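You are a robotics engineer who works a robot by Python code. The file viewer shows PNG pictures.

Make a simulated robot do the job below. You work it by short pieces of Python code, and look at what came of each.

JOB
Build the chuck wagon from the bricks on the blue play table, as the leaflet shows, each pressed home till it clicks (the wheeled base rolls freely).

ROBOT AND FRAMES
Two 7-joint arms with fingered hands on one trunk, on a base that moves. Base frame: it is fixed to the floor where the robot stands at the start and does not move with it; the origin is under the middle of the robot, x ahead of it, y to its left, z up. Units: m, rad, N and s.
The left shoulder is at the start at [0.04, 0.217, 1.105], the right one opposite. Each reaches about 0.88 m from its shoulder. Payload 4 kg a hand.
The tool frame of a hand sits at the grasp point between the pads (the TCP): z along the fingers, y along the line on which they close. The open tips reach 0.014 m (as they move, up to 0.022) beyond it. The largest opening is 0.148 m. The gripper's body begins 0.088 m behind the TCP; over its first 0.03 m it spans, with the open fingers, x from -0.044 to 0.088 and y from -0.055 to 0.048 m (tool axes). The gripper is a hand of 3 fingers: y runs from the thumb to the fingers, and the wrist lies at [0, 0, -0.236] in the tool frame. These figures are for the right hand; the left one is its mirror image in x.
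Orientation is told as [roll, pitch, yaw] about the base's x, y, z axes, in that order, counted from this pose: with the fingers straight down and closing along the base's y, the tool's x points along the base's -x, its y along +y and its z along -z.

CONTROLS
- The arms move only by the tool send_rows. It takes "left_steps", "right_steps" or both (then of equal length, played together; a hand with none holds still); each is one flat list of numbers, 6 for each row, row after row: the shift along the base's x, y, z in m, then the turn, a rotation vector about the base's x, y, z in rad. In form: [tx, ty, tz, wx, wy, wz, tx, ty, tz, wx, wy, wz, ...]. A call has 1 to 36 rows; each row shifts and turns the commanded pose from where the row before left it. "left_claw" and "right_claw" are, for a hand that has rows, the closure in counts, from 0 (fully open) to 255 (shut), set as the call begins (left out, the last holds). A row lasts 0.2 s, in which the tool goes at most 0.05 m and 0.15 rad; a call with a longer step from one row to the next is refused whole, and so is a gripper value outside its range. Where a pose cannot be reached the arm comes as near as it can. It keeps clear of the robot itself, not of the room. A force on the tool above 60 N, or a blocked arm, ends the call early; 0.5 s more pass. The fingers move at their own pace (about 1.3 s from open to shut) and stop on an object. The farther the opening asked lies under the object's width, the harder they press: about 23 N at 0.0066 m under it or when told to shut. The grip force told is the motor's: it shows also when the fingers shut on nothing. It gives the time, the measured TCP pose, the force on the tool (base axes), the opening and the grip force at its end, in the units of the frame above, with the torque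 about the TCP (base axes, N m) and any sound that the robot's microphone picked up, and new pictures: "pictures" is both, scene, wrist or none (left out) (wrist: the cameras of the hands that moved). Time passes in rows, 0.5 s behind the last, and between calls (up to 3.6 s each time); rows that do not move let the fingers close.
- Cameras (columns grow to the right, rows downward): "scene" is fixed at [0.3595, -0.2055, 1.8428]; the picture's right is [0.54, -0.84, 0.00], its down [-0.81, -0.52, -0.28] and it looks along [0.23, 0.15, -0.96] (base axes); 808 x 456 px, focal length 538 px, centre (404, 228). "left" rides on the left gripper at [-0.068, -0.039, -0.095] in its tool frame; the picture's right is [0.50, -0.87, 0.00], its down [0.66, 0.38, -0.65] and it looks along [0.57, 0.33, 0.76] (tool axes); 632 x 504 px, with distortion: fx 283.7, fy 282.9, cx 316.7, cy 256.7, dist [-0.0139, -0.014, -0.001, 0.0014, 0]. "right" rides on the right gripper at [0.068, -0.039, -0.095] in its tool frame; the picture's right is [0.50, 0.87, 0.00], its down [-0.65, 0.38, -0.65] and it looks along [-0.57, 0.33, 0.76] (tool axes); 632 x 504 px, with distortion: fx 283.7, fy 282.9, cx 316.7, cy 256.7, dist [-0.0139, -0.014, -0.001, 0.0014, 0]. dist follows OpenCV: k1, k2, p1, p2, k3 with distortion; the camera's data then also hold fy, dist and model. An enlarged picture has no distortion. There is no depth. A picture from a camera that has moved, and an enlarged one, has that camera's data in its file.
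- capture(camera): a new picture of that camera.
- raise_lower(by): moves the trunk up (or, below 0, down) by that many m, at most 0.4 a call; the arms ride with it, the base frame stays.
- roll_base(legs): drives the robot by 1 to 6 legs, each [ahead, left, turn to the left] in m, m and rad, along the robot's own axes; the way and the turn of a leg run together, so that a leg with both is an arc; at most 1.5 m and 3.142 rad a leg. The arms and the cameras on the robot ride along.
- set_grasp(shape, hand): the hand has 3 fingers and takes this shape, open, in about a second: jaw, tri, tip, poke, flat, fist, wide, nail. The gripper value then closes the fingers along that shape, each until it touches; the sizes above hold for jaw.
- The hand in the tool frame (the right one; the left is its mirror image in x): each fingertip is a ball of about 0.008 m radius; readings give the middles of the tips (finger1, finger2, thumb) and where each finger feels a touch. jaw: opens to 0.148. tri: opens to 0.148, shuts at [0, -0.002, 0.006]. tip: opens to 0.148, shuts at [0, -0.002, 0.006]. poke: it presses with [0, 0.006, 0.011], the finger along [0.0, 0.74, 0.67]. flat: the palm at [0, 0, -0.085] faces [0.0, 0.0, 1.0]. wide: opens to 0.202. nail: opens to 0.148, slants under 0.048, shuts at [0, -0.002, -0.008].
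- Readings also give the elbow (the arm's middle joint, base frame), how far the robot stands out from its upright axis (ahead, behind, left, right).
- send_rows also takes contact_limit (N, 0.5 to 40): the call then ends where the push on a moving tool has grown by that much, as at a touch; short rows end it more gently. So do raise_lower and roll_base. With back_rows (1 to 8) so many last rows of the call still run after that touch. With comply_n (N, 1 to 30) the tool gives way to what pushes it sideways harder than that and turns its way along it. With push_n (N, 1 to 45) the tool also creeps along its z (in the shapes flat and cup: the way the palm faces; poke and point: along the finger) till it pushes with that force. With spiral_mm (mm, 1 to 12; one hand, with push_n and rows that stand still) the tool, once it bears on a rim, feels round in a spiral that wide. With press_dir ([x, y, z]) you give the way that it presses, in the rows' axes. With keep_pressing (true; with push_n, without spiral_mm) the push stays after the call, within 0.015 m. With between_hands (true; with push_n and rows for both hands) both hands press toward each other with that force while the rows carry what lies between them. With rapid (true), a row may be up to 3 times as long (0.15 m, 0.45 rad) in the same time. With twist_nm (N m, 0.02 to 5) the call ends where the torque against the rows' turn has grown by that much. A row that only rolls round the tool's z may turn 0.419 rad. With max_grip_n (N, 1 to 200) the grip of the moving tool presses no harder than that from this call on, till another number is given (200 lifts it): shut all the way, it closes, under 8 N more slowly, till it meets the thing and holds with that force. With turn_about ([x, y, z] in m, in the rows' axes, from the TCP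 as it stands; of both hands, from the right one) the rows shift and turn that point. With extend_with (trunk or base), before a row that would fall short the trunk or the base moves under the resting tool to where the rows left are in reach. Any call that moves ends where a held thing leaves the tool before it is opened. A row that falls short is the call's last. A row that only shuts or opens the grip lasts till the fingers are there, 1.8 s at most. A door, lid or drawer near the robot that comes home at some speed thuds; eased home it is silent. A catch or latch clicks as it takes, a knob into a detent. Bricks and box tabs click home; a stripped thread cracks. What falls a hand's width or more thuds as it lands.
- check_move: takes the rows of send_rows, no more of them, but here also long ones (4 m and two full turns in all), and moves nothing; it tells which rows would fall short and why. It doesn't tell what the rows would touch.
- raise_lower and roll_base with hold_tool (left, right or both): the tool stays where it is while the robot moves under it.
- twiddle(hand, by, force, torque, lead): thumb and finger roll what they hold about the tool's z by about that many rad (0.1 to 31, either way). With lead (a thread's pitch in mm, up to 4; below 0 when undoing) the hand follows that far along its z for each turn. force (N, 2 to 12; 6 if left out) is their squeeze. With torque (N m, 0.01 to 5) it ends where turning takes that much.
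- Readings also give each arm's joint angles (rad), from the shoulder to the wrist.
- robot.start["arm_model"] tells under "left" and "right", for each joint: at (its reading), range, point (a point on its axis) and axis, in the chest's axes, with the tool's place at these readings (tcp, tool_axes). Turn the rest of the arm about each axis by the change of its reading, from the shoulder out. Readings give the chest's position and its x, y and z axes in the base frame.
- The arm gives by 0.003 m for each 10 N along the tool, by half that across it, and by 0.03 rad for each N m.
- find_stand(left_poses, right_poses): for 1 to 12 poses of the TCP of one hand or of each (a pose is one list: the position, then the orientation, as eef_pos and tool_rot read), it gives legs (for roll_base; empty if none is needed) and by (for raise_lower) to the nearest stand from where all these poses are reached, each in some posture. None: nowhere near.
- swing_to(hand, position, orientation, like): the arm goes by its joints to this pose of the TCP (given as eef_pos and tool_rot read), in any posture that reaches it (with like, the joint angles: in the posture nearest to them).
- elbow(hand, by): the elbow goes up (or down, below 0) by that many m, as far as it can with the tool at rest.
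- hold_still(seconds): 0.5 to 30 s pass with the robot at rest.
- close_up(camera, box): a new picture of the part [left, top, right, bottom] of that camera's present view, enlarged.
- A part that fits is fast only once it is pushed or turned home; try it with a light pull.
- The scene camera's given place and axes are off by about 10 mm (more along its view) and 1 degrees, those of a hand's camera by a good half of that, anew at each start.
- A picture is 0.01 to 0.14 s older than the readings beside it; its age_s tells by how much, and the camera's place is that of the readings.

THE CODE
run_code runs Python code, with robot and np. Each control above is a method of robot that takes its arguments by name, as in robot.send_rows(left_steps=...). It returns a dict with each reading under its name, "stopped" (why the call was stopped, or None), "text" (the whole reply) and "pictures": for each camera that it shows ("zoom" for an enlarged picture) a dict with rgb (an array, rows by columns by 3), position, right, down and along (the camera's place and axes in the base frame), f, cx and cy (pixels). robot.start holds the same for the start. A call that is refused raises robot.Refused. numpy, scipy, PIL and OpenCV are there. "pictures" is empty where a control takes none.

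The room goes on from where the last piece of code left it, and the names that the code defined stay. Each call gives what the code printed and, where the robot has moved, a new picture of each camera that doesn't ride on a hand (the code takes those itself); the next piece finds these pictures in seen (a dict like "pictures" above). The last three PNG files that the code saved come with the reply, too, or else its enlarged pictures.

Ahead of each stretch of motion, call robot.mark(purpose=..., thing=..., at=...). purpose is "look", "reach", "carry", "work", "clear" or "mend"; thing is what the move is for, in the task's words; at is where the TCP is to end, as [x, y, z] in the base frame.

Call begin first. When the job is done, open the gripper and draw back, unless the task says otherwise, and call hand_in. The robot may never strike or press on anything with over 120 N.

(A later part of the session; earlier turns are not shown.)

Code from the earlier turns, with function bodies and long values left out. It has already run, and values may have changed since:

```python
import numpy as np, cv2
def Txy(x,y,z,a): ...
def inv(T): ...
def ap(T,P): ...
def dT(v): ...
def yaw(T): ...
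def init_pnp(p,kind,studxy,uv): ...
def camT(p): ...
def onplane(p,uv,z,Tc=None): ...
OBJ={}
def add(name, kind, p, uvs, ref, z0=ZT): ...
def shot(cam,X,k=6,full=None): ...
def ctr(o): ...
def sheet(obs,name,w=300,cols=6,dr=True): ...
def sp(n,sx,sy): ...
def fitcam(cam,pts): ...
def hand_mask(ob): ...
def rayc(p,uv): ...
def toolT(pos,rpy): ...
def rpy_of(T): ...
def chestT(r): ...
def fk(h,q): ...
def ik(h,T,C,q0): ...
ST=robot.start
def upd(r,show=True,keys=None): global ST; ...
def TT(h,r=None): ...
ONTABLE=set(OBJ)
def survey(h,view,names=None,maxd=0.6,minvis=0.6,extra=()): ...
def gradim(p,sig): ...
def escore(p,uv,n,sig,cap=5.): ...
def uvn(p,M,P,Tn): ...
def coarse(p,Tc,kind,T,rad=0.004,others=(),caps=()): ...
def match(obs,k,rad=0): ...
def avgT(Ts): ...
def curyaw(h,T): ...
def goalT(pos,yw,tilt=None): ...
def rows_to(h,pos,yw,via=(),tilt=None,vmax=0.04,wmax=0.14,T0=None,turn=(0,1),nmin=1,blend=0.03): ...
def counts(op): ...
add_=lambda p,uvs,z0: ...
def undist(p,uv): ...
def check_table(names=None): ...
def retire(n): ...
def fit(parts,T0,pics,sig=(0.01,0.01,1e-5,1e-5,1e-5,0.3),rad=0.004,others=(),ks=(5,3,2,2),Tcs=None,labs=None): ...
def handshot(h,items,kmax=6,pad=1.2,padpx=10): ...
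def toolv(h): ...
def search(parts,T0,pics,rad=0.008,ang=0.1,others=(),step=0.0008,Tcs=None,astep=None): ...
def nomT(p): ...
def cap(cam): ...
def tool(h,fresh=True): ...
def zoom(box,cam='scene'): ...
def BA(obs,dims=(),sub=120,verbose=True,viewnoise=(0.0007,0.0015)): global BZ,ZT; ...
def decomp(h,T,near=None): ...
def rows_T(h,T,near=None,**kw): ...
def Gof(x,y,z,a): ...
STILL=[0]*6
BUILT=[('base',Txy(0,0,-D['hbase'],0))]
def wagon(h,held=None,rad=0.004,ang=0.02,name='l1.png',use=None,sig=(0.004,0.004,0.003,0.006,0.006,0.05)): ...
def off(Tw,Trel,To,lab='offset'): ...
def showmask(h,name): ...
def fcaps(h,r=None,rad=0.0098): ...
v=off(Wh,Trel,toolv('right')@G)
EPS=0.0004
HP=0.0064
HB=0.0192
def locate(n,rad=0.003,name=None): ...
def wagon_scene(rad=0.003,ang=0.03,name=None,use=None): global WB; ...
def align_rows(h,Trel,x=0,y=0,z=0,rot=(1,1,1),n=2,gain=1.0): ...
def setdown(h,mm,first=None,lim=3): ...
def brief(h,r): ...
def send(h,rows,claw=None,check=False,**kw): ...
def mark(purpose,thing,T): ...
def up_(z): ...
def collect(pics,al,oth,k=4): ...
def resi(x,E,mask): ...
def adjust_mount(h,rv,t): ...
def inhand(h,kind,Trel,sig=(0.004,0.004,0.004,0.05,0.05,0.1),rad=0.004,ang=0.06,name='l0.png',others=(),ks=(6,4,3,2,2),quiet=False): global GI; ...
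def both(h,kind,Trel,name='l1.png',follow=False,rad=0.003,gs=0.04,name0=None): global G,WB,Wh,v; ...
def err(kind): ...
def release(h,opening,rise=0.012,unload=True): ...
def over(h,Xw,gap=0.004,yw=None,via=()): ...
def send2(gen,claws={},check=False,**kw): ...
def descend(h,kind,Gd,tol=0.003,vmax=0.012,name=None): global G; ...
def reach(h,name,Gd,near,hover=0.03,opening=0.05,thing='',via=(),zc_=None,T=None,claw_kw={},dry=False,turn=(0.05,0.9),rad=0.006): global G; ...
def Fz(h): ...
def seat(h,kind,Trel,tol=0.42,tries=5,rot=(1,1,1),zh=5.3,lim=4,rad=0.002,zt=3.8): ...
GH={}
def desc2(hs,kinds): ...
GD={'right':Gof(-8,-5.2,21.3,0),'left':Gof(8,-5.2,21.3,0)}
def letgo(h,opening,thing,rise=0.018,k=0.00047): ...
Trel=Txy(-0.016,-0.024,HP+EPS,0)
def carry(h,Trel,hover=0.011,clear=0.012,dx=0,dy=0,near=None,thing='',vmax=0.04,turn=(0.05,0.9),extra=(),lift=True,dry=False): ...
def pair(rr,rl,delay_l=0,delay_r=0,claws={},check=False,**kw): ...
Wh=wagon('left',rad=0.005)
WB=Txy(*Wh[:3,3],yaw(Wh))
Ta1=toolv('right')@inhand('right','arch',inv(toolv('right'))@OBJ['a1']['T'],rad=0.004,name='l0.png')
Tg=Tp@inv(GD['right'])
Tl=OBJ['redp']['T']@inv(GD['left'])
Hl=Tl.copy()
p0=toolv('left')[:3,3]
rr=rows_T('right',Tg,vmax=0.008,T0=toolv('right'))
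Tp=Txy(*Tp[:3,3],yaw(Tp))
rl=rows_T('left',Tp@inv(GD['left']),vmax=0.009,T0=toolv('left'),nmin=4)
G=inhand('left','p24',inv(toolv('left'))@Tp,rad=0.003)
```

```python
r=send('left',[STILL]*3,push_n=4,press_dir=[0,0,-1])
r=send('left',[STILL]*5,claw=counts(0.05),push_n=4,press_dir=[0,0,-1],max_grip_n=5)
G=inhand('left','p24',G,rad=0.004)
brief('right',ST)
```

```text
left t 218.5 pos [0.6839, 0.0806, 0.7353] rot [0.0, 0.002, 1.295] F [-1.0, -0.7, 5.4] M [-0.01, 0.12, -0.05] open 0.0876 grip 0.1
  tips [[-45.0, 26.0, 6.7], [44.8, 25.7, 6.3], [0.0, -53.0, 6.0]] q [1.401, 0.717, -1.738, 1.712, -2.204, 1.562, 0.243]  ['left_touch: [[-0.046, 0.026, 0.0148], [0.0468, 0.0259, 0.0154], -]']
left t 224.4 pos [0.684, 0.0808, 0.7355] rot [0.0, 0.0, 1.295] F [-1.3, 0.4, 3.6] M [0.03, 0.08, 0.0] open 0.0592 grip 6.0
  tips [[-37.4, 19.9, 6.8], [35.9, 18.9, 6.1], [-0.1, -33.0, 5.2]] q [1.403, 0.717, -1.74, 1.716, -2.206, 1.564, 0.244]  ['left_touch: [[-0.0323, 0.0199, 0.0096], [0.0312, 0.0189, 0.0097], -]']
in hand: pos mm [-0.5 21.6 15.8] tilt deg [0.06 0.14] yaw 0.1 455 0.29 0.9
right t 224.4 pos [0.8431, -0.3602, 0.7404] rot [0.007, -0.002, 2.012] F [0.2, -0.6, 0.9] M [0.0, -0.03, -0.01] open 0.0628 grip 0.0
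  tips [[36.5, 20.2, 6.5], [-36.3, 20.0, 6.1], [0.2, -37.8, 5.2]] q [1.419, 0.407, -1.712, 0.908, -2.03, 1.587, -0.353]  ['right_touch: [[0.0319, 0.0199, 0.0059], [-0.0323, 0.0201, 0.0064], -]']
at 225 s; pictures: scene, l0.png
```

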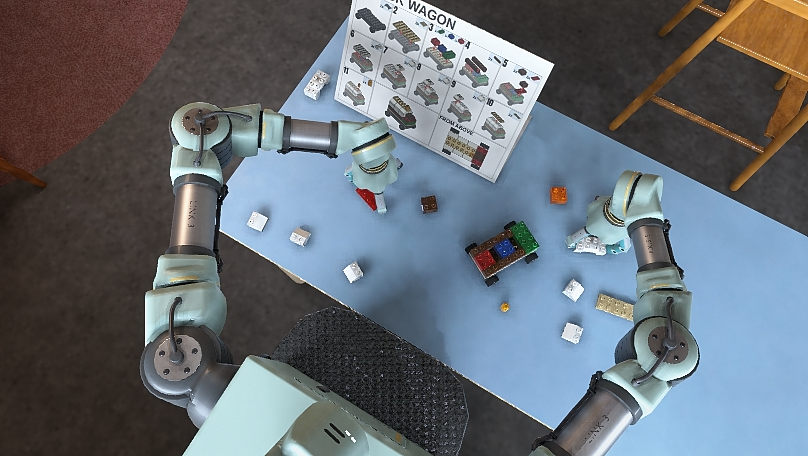

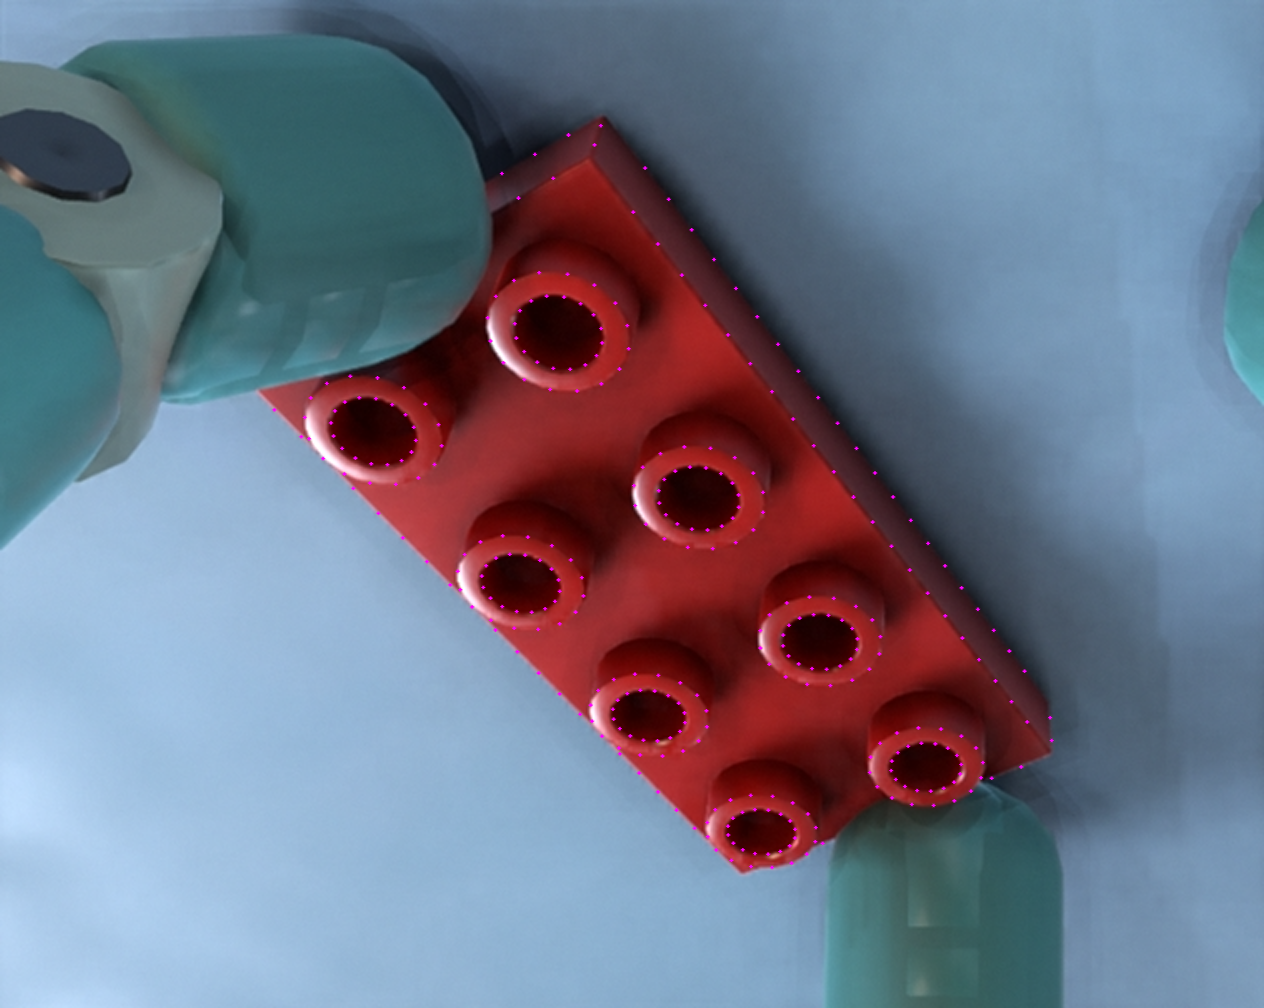

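```python
Trel=Txy(0.048,0,HP+HB+EPS,-np.pi/2)
print(np.degrees(decomp('left',WB@Trel@inv(G),np.radians(63))[1]))
mark('carry','red 2x4 plate',WB@Trel@inv(G))
L=np.array([[0,0,0.002,0,0,0],[0,0,0.004,0,0,0],[0,0,0.006,0,0,0]])
r=pair(L*1.5,L)
GH['right']=inhand('right','arch',GH['right'],rad=0.003,name='l1.png')
G=inhand('left','p24',G@Txy(0,0,-0.002,0),rad=0.005,sig=(0.004,0.004,0.004,0.15,0.15,0.1),ks=(14,10,6,4,3,2,2))
```

```text
63.12177741146749
rows 3 3 least distance 0.47
right t 226.9 pos [0.8434, -0.3609, 0.7583] rot [0.007, -0.002, 2.01] F [-0.1, 0.1, 0.0] M [0.0, -0.01, 0.0] open 0.0633 grip 0.1
  tips [[36.1, 21.1, 5.8], [-36.5, 21.6, 5.3], [0.2, -37.8, 5.2]] q [1.452, 0.424, -1.717, 0.951, -2.03, 1.616, -0.34]  ['right_touch: [[0.0318, 0.0215, 0.0063], [-0.0311, 0.0222, 0.0062], -]']
left t 226.9 pos [0.6821, 0.0797, 0.7463] rot [-0.003, -0.001, 1.293] F [-0.2, -1.2, 0.4] M [0.02, -0.01, -0.03] open 0.0544 grip 4.7
  tips [[-34.8, 17.1, 6.0], [34.3, 17.9, 5.5], [-0.3, -27.9, 3.7]] q [1.424, 0.724, -1.737, 1.733, -2.201, 1.581, 0.244]  ['left_touch: [[-0.0327, 0.02, 0.0147], [0.0305, 0.0199, 0.0147], -]']
in hand: pos mm [-0.2 21.1 21.1] tilt deg [ 0.14 -0.02] yaw -1.17 426 0.28 0.9
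in hand: pos mm [-0.7 20.3 19.2] tilt deg [ 0.05 -5.96] yaw 0.49 439 0.25 0.92
at 227 s; pictures: scene, l1.png, l0.png
```

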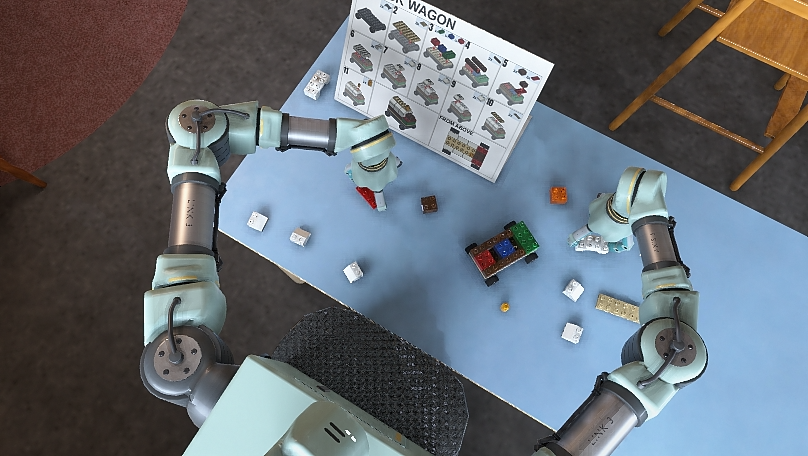

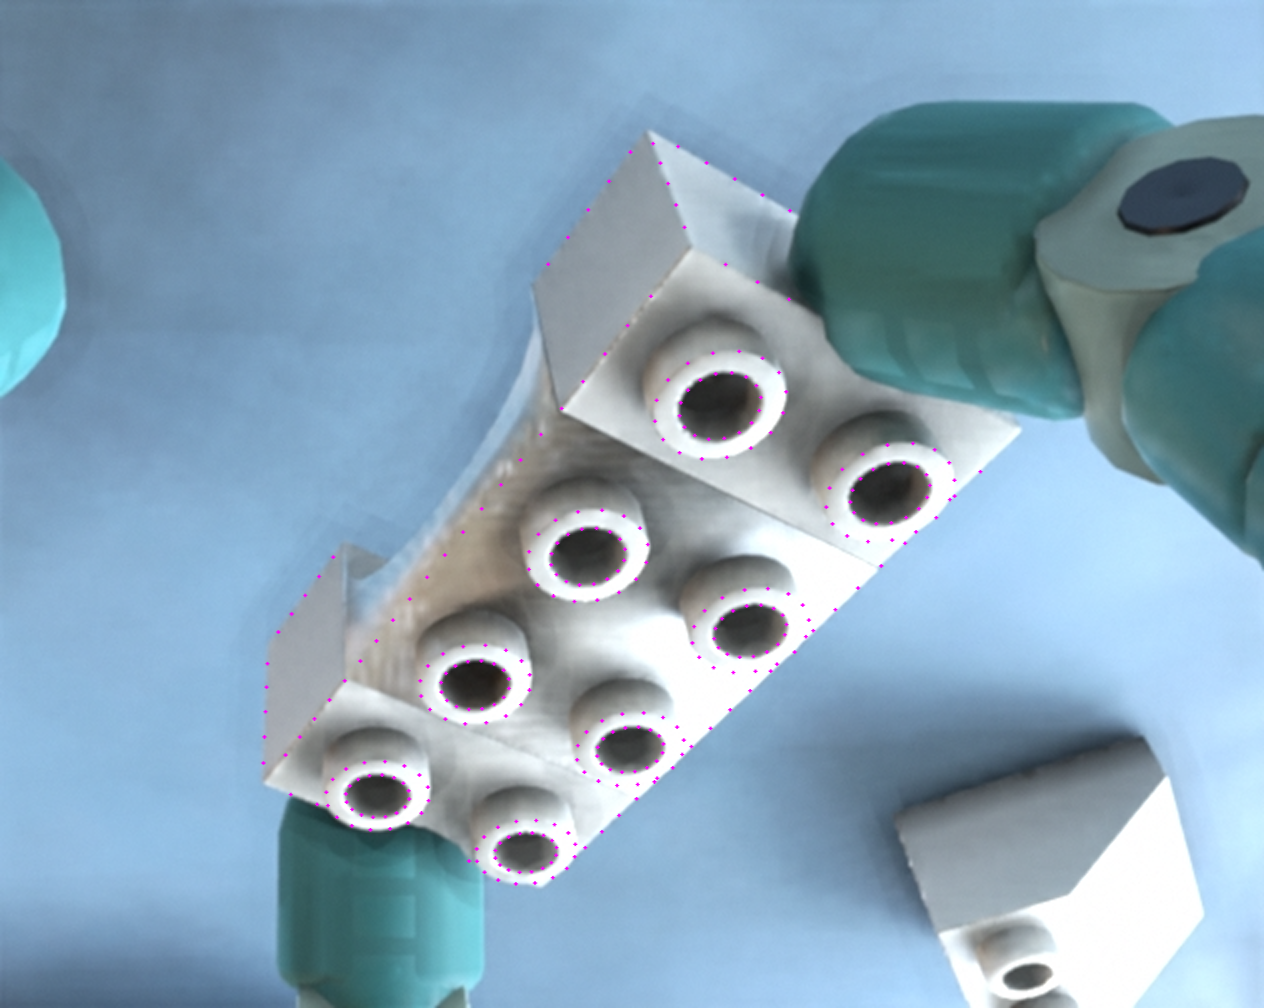

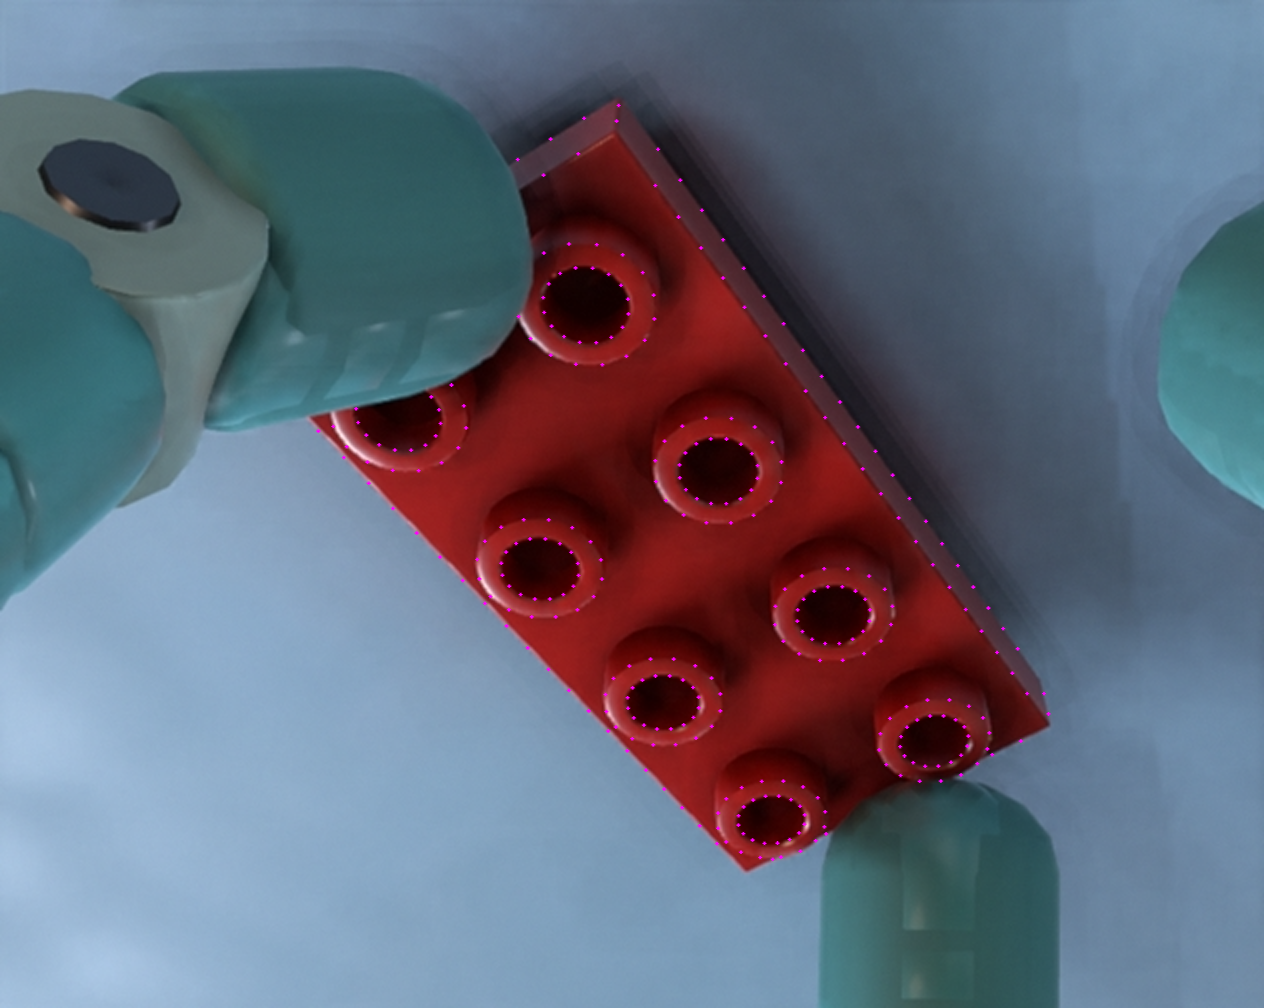

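```python
wagon_scene(rad=0.003)
rl=carry('left',Trel,hover=0.010,near=np.radians(63),clear=0.010,dry=True,vmax=0.034)
pr=toolv('right')[:3,3]
rr=rows_to('right',[0.72,-0.49,0.825],np.radians(200),via=[pr+[-0.005,-0.005,0.04]],T0=toolv('right'),nmin=len(rl))
r=pair(rr,rl)
G=inhand('left','p24',G,rad=0.003,sig=(0.004,0.004,0.004,0.15,0.15,0.1),ks=(14,10,6,4,3,2,2),name=None)
both('left','p24',Trel,rad=0.004,gs=0.1)
```

```text
wagon(scene) [ 0.7049 -0.2222  0.7505] -26.89 moved [ 0.1 -1.4 -0.7] score 0.67 0.22 0.96
goal (array([ 0.7637, -0.2526,  0.8077]), np.float64(1.1098800447163728), array([-0.0471, -0.093 ,  0.    ])) 15
rows 15 15 least distance 0.242
right t 231.3 pos [0.7196, -0.49, 0.8242] rot [-0.008, 0.004, -2.793] F [-0.1, -0.6, -0.8] M [0.04, 0.04, 0.0] open 0.0632 grip 0.0
  tips [[36.1, 21.1, 5.8], [-37.6, 21.4, 6.3], [0.2, -37.8, 5.2]] q [1.709, 0.96, -1.908, 1.665, -1.983, 1.588, -1.655]  ['right_touch: [[0.0327, 0.0217, 0.0056], [-0.0327, 0.0208, 0.0059], -]']
left t 231.3 pos [0.7654, -0.2519, 0.8081] rot [-0.103, 0.003, 1.115] F [0.4, 0.4, -1.3] M [0.01, 0.01, 0.02] open 0.054 grip 5.4
  tips [[-34.8, 17.1, 6.0], [34.5, 16.1, 6.4], [-0.3, -27.9, 3.7]] q [1.51, -0.131, -1.677, 1.021, -2.124, 1.634, 0.169]  ['left_touch: [[-0.0332, 0.0209, 0.0146], [0.0307, 0.02, 0.0148], -]']
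in hand: pos mm [-0.7 20.2 19.4] tilt deg [ 0.36 -7.37] yaw 0.4 437 0.24 0.93
in hand: pos mm [-0.7 20.2 19.4] tilt deg [ 0.36 -7.38] yaw 0.4 440 0.27 0.93
wagon moved (own axes) mm [0.0907 1.3199 0.9202] rot deg [-0.0262  0.1203 -0.0256] {'n': 818, 'med': 0.28, 'inl': 0.96, 'sd': array([0.058 , 0.0486, 0.0627, 1.6532, 1.0715, 0.7114])}
offset mm [0.42 0.44 9.49] deg [-1.37  0.15  0.41]
at 231 s; pictures: scene, l1.png
```

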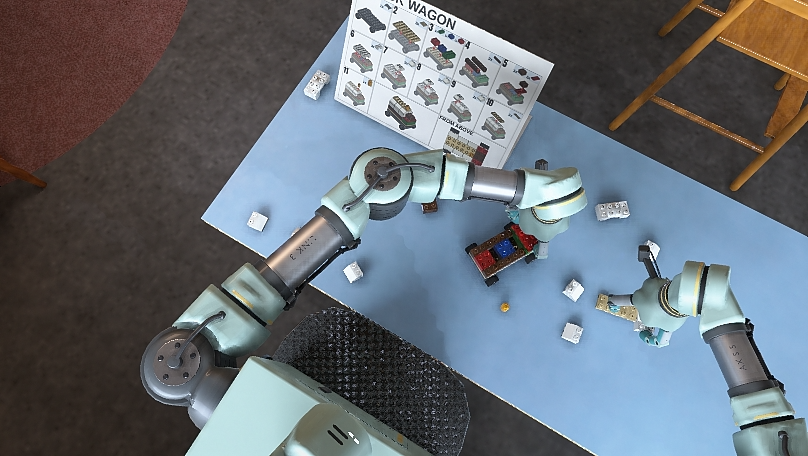

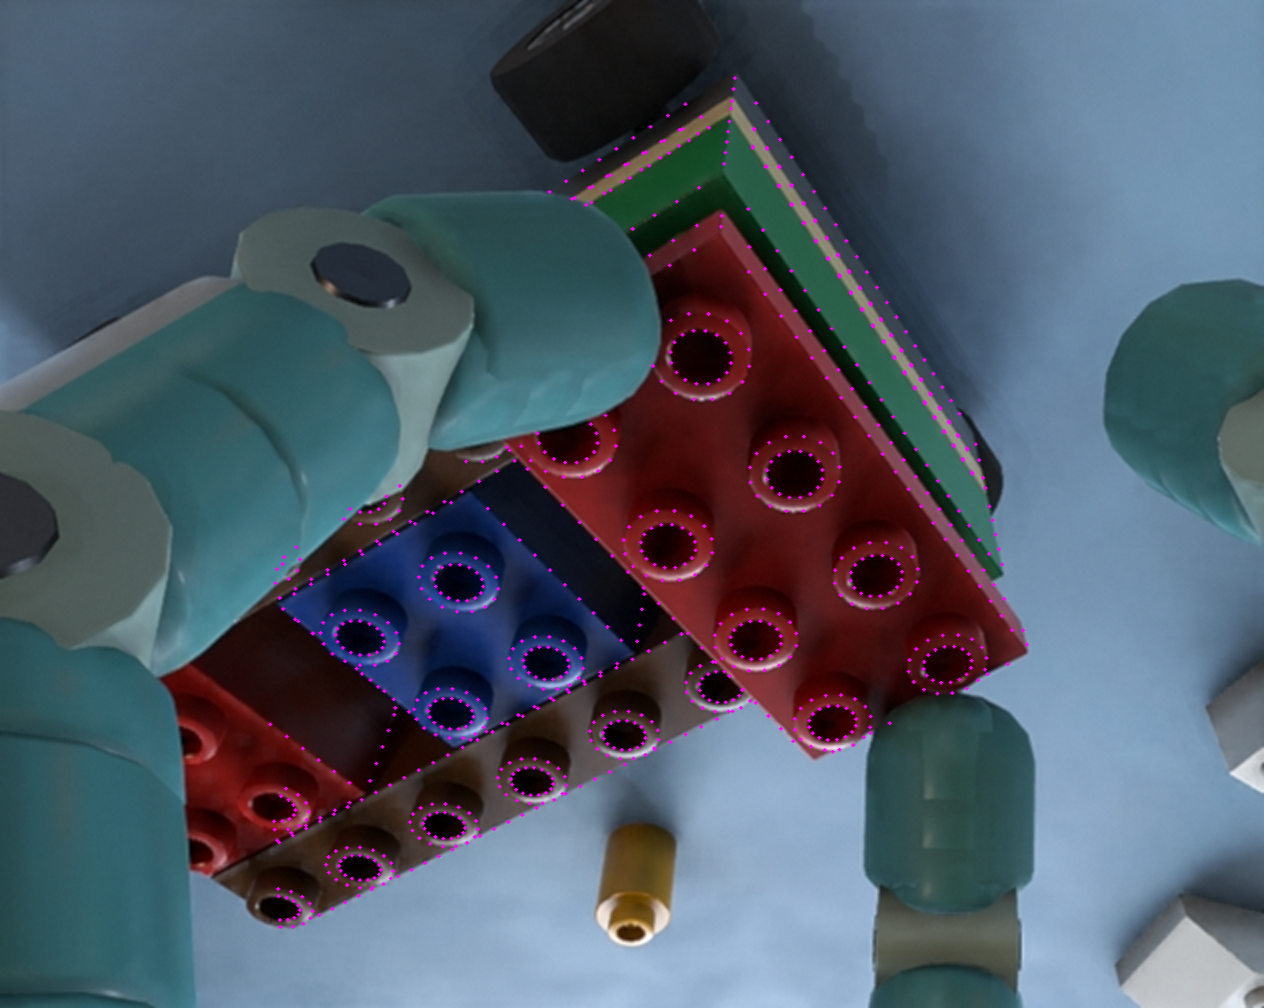

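```python
print(seat('left','p24',Trel,tries=3,rot=(0.6,0,1),lim=3))
```

```text
left t 232.2 pos [0.7644, -0.2525, 0.8042] rot [-0.119, 0.004, 1.105] F [-0.9, -0.7, 0.3] M [0.0, -0.01, 0.01] open 0.054 grip 5.0
  tips [[-34.8, 17.1, 6.0], [34.5, 16.1, 6.4], [-0.3, -27.9, 3.7]] q [1.501, -0.119, -1.677, 1.044, -2.135, 1.614, 0.183]  ['left_touch: [[-0.0333, 0.0204, 0.0153], [0.0314, 0.02, 0.015], -]']
in hand: pos mm [-0.7 20.2 19.4] tilt deg [ 0.35 -7.4 ] yaw 0.39 440 0.27 0.93
wagon moved (own axes) mm [ 0.0683 -0.4773 -0.045 ] rot deg [-0.1675  0.0325  0.0253] {'n': 861, 'med': 0.28, 'inl': 0.96, 'sd': array([0.0573, 0.049 , 0.0608, 1.6001, 0.9934, 0.701 ])}
offset mm [-0.51  0.38  4.94] deg [-0.62  0.25 -0.09]
left t 232.5 pos [0.7644, -0.2527, 0.8042] rot [-0.119, 0.006, 1.106] F [-0.2, 0.1, -0.2] M [0.0, 0.01, -0.02] open 0.054 grip 5.0
  tips [[-34.8, 17.1, 6.0], [34.5, 16.1, 6.4], [-0.3, -27.9, 3.7]] q [1.499, -0.119, -1.676, 1.045, -2.135, 1.613, 0.185]  ['left_touch: [[-0.0323, 0.0214, 0.0152], [0.0313, 0.0199, 0.0142], -]']
in hand: pos mm [-0.8 20.2 19.4] tilt deg [ 0.39 -7.43] yaw 0.41 440 0.26 0.92
wagon moved (own axes) mm [-0.5309 -0.0508 -0.3334] rot deg [-0.0888  0.121  -0.0796] {'n': 861, 'med': 0.27, 'inl': 0.96, 'sd': array([0.0571, 0.0486, 0.0603, 1.5992, 0.9833, 0.6955])}
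offset mm [-0.36  0.49  4.9 ] deg [-0.55  0.14 -0.11]
left t 232.9 pos [0.7655, -0.2512, 0.8044] rot [-0.117, 0.006, 1.106] F [0.4, -0.2, -0.1] M [0.01, 0.01, 0.0] open 0.054 grip 4.5
  tips [[-34.8, 17.1, 6.0], [34.5, 16.1, 6.4], [-0.3, -27.9, 3.7]] q [1.501, -0.117, -1.676, 1.049, -2.135, 1.613, 0.187]  ['left_touch: [[-0.0325, 0.021, 0.015], [0.0305, 0.0194, 0.0145], -]']
in hand: pos mm [-0.8 20.1 19.3] tilt deg [ 0.42 -7.39] yaw 0.42 439 0.27 0.93
wagon moved (own axes) mm [0.3007 1.009  0.1184] rot deg [-0.0979  0.1377  0.0116] {'n': 859, 'med': 0.29, 'inl': 0.96, 'sd': array([0.0571, 0.0493, 0.0607, 1.6204, 1.0003, 0.7079])}
offset mm [-0.1   0.11  5.06] deg [-0.56  0.17 -0.13]
False
at 233 s; pictures: scene, l1.png
```

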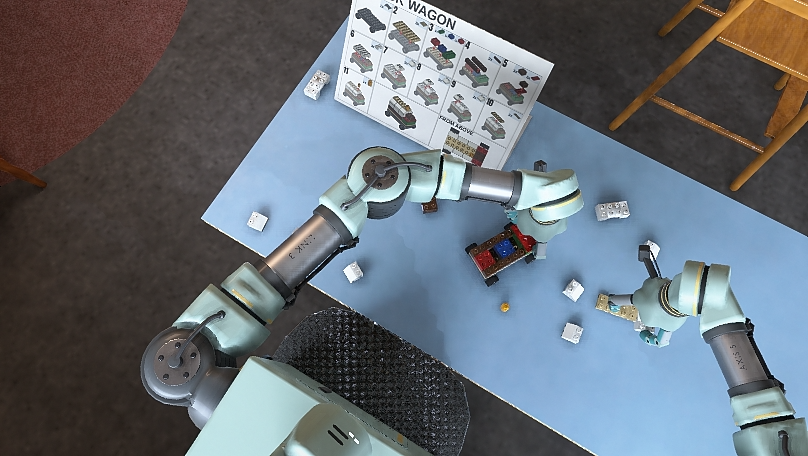

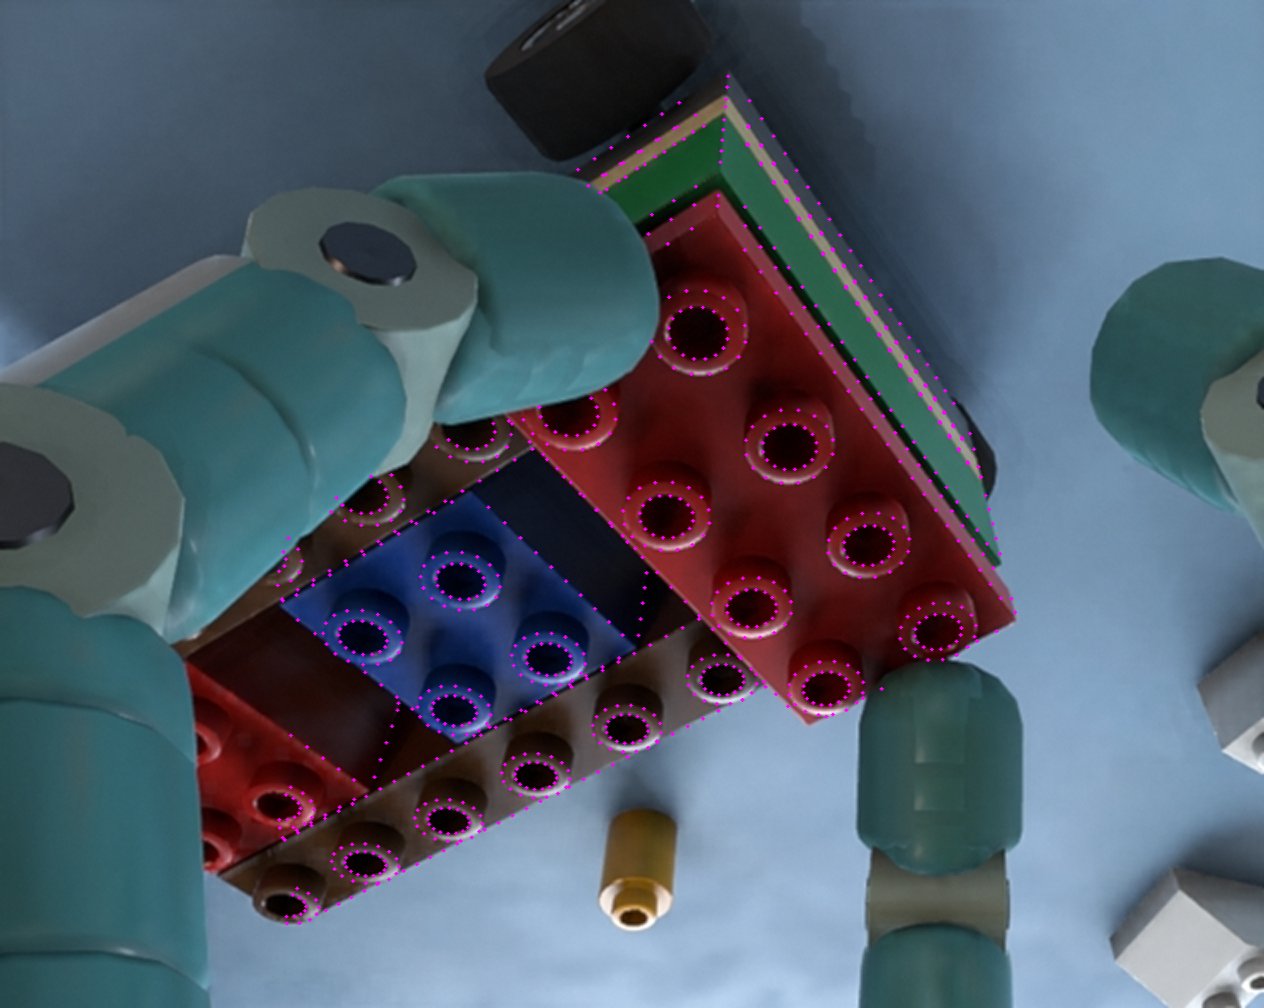

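```python
print(seat('left','p24',Trel,tries=1,rot=(0.6,0,1),lim=3))
```

```text
left t 233.7 pos [0.7625, -0.2524, 0.8034] rot [-0.119, 0.006, 1.106] F [0.0, -0.3, 0.2] M [0.03, 0.01, 0.01] open 0.0537 grip 5.0
  tips [[-34.8, 17.1, 6.0], [34.5, 16.1, 6.4], [-0.3, -27.9, 3.7]] q [1.499, -0.115, -1.677, 1.052, -2.136, 1.611, 0.19]  ['left_touch: [[-0.0334, 0.02, 0.0146], [0.0306, 0.0202, 0.0148], -]']
in hand: pos mm [-0.8 19.9 19.4] tilt deg [ 0.47 -6.77] yaw 0.58 441 0.25 0.93
wagon moved (own axes) mm [-0.8045 -2.1979  0.1338] rot deg [-0.1075  0.0939 -0.0669] {'n': 856, 'med': 0.28, 'inl': 0.95, 'sd': array([0.0573, 0.0495, 0.0608, 1.6217, 0.9954, 0.709 ])}
offset mm [-0.36  0.1   4.03] deg [ 0.1   0.26 -0.11]
False
at 234 s; pictures: scene, l1.png
```

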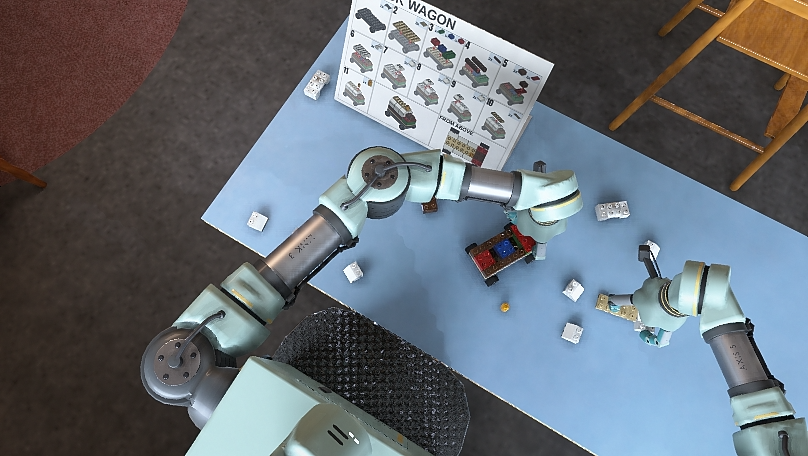

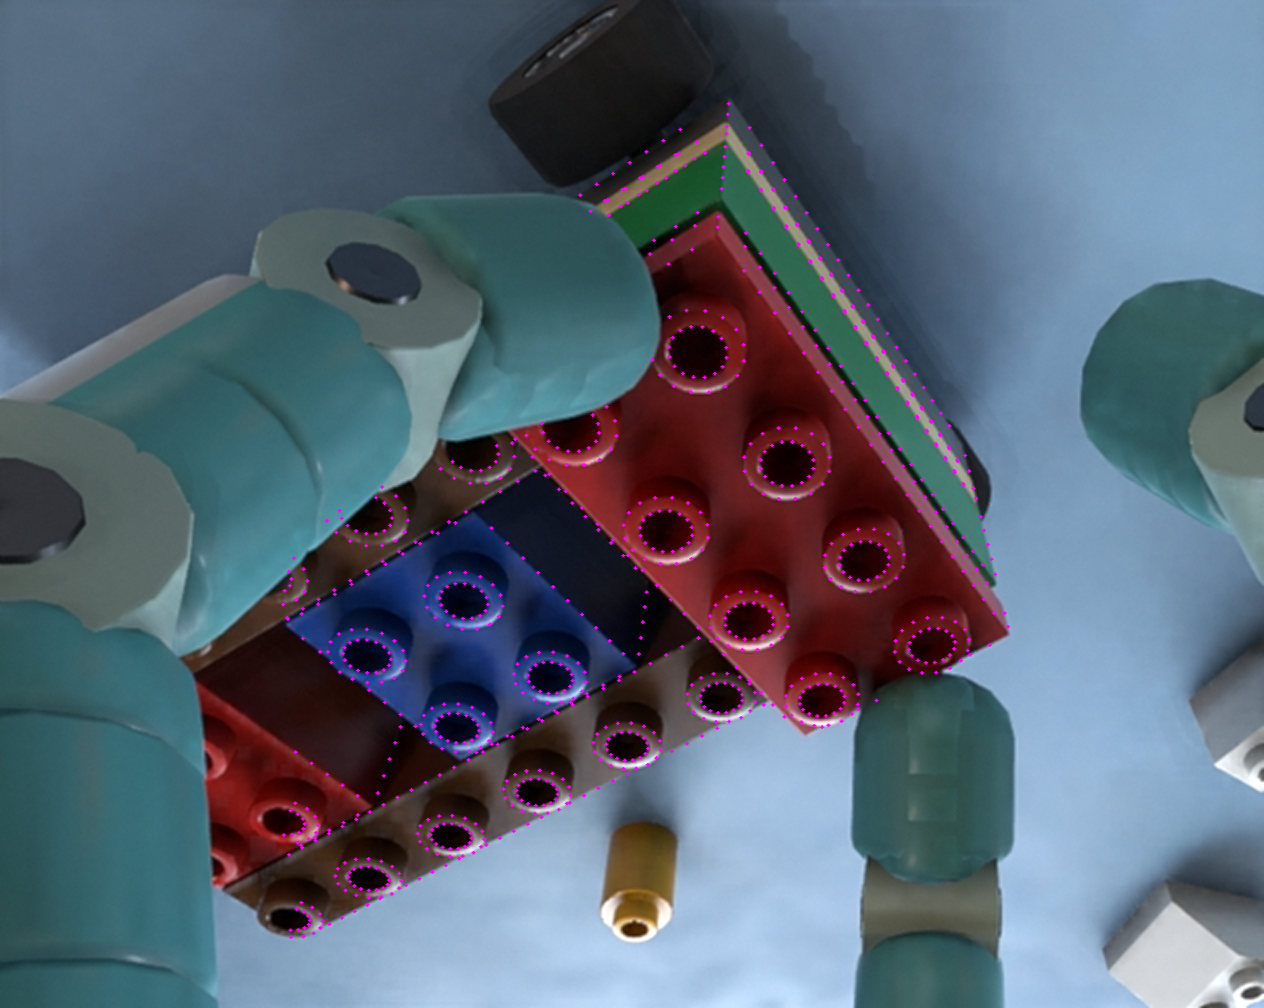

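```python
r=send('left',align_rows('left',Trel,0,0,1.6,rot=(0,0,0),n=3,gain=0.8),contact_limit=4)
both('left','p24',Trel,rad=0.002)
```

```text
left t 235.1 pos [0.765, -0.2517, 0.8026] rot [-0.117, 0.006, 1.106] F [0.0, -0.3, 2.3] M [0.02, 0.03, 0.02] open 0.0536 grip 4.8
  tips [[-34.8, 16.1, 6.1], [34.5, 16.1, 6.4], [-0.3, -27.9, 3.7]] q [1.497, -0.117, -1.679, 1.049, -2.135, 1.611, 0.187] STOP stopped in row 3 (left hand): the force on the tool changed by as much as was asked; the c ['left_touch: [[-0.0324, 0.0189, 0.0148], [0.0313, 0.0187, 0.0157], -]']
in hand: pos mm [-0.7 19.4 19. ] tilt deg [ 0.5 -6.9] yaw 0.62 440 0.24 0.93
wagon moved (own axes) mm [ 1.1794  1.4594 -0.2126] rot deg [-0.1306  0.0924 -0.0421] {'n': 848, 'med': 0.28, 'inl': 0.94, 'sd': array([0.0565, 0.0499, 0.0603, 1.6201, 0.9901, 0.694 ])}
offset mm [-0.35  0.08  3.72] deg [-0.1   0.26 -0.14]
at 235 s; pictures: scene, l1.png
```

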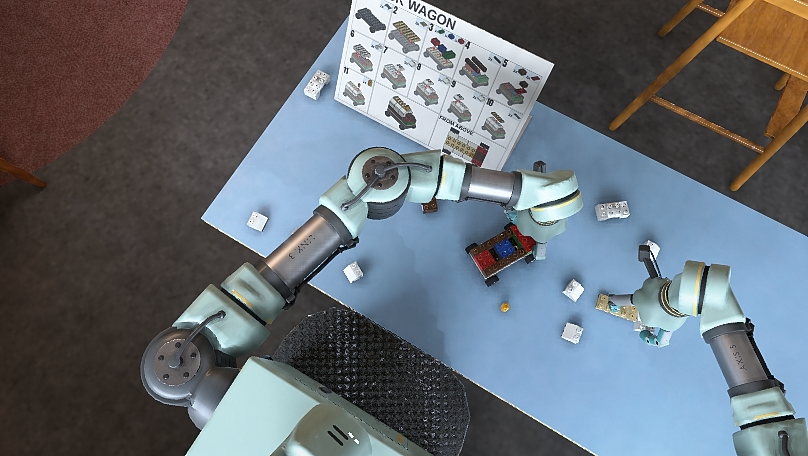

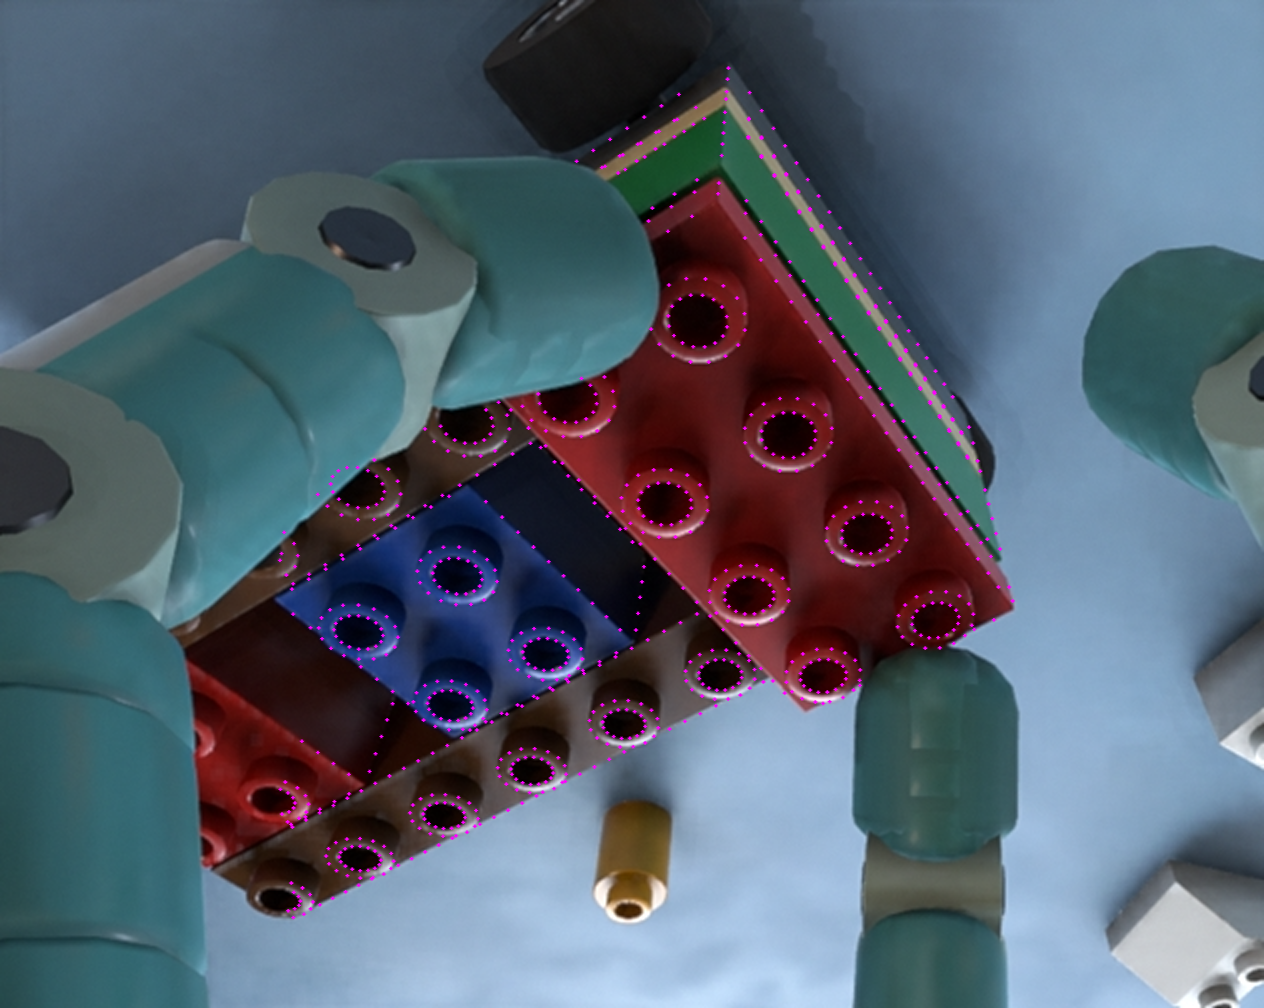

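```python
ztop=HP+HB+HP+0.0036+0.0041
mark('work','red 2x4 plate',ap(WB,[0.049,0,ztop+0.011]))
r=send('left',[[0,0,0.002,0,0,0],[0,0,0.006,0,0,0]],claw=counts(0.07))
To=WB@Trel@Txy(0,0,0.0036,0);G=inv(toolv('left'))@To
both('left','p24',Trel,rad=0.003,name=None)
assert v[2]<4 and err('p24')<0.7
r=over('left',[0.049,0,ztop],gap=0.004)
Wh=wagon('left',held=('p24',inv(toolv('left'))@WB@Trel@Txy(0,0,0.0036,0)),rad=0.003);WB=Txy(*Wh[:3,3],yaw(Wh))
print(ap(inv(WB),toolv('left')[:3,3]))
```

```text
left t 236.0 pos [0.7645, -0.2532, 0.8097] rot [-0.119, 0.006, 1.106] F [0.4, 0.7, -0.6] M [-0.01, -0.03, 0.01] open 0.0702 grip 0.0
  tips [[-37.2, 21.9, 6.0], [37.0, 22.3, 6.0], [0.2, -42.8, 5.9]] q [1.511, -0.117, -1.676, 1.054, -2.129, 1.62, 0.187]  []
in hand: pos mm [-0.9 22.8 26.5] tilt deg [ 0.58 -6.97] yaw 0.97 445 0.26 0.94
wagon moved (own axes) mm [-1.8439 -0.4686 -0.2815] rot deg [-0.1174  0.0715 -0.3556] {'n': 923, 'med': 0.28, 'inl': 0.96, 'sd': array([0.0574, 0.0457, 0.0612, 1.5479, 0.9821, 0.6684])}
offset mm [-0.4   0.13  3.85] deg [-0.1   0.37 -0.16]
left t 237.7 pos [0.7472, -0.2435, 0.8103] rot [0.002, -0.001, 1.108] F [0.7, -0.1, 0.3] M [0.0, -0.01, 0.0] open 0.0244 grip 0.1
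  tips [[-20.2, 11.2, 5.6], [17.7, 11.0, 6.0], [0.0, -18.6, 6.0]] q [1.531, -0.15, -1.709, 0.984, -2.065, 1.728, 0.091]  []
wagon moved (own axes) mm [-0.5664  0.2796  0.9196] rot deg [0.1334 0.1467 0.0406] {'n': 738, 'med': 0.28, 'inl': 0.9, 'sd': array([0.0495, 0.038 , 0.064 , 1.6742, 1.3123, 0.6716])}
[ 0.0487 -0.      0.0587]
at 238 s; pictures: scene, l1.png
```

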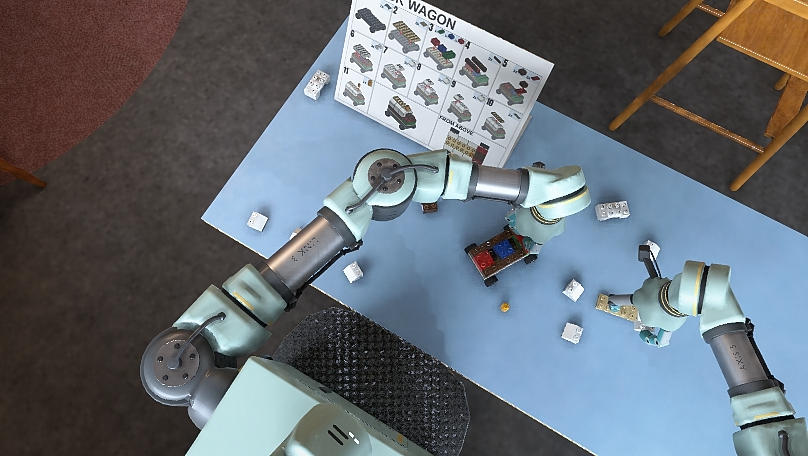

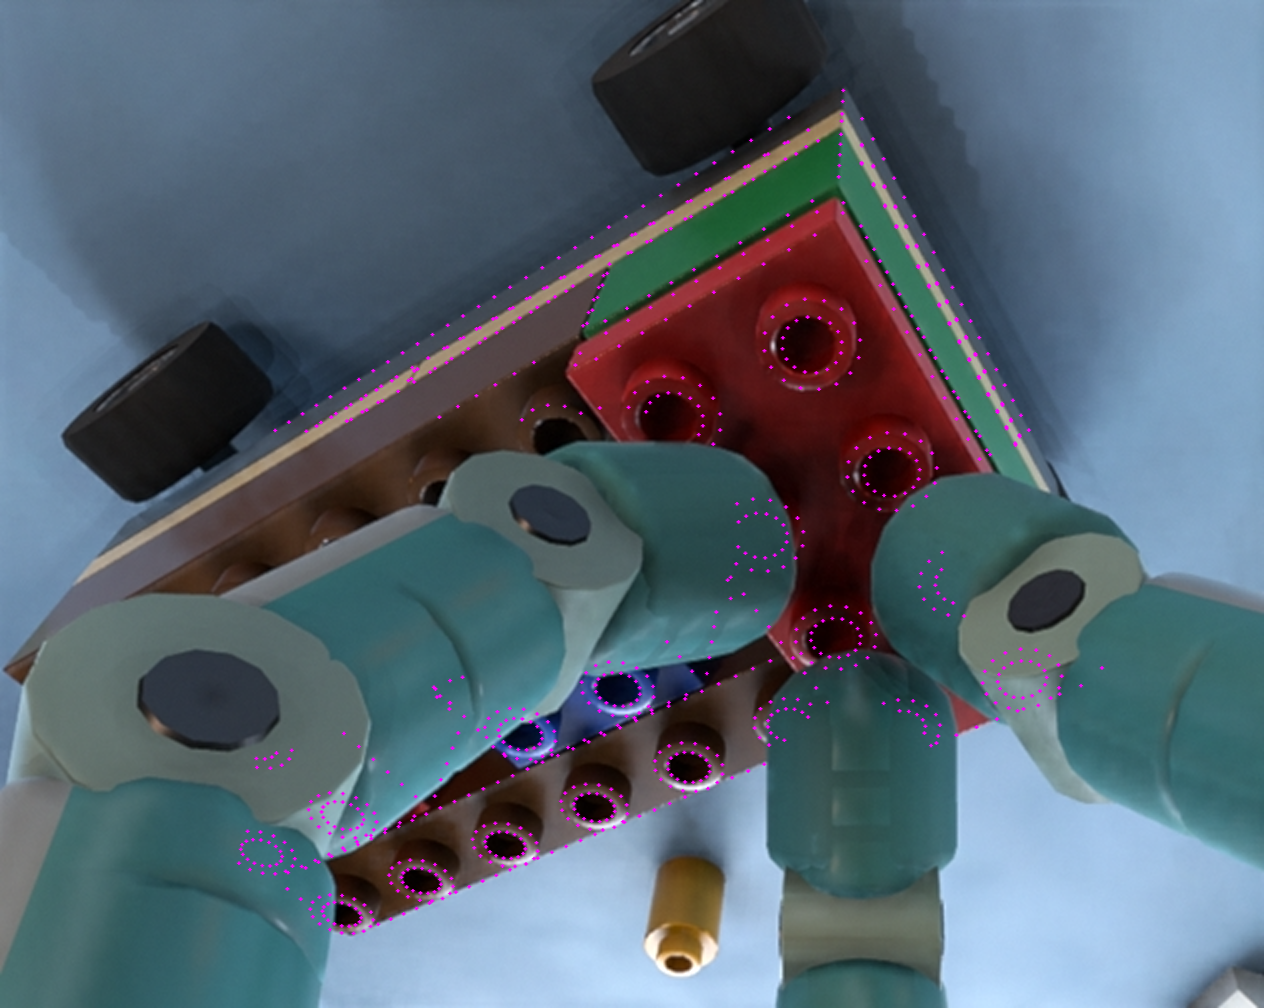

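```python
rr_=robot.capture(camera='left');print({k:rr_.get(k) for k in('t','left_opening','left_fingertips')})
r=send('left',[STILL]*10,push_n=32,press_dir=[0,0,-1])
G=inv(toolv('left'))@WB@Trel@Txy(0,0,0.001,0)
both('left','p24',Trel,rad=0.004)
```

```text
{'t': None, 'left_opening': None, 'left_fingertips': None}
left t 240.5 pos [0.7479, -0.2468, 0.8041] rot [-0.006, 0.004, 1.107] F [-1.2, -4.0, 32.5] M [-0.11, 0.12, 0.08] open 0.0001 grip 15.2
  tips [[-6.6, 4.3, 6.6], [4.7, 4.1, 5.7], [0.8, -5.3, 6.1]] q [1.51, -0.161, -1.709, 0.955, -2.065, 1.705, 0.082]  ['left_touch: [-, [0.0021, 0.0026, 0.0098], -]', 'heard: click']
in hand: pos mm [-2.9 -0.4 25.7] tilt deg [ 0.71 -0.3 ] yaw 0.93 204 0.31 0.86
wagon moved (own axes) mm [ 2.8388 -0.7516  0.1157] rot deg [-0.0556  0.2213 -0.0332] {'n': 657, 'med': 0.27, 'inl': 0.91, 'sd': array([0.0427, 0.0329, 0.0724, 1.4425, 1.2078, 0.5657])}
offset mm [-0.15 -0.02 -0.19] deg [ 0.27  0.5  -0.11]
at 241 s; pictures: scene, l1.png
```

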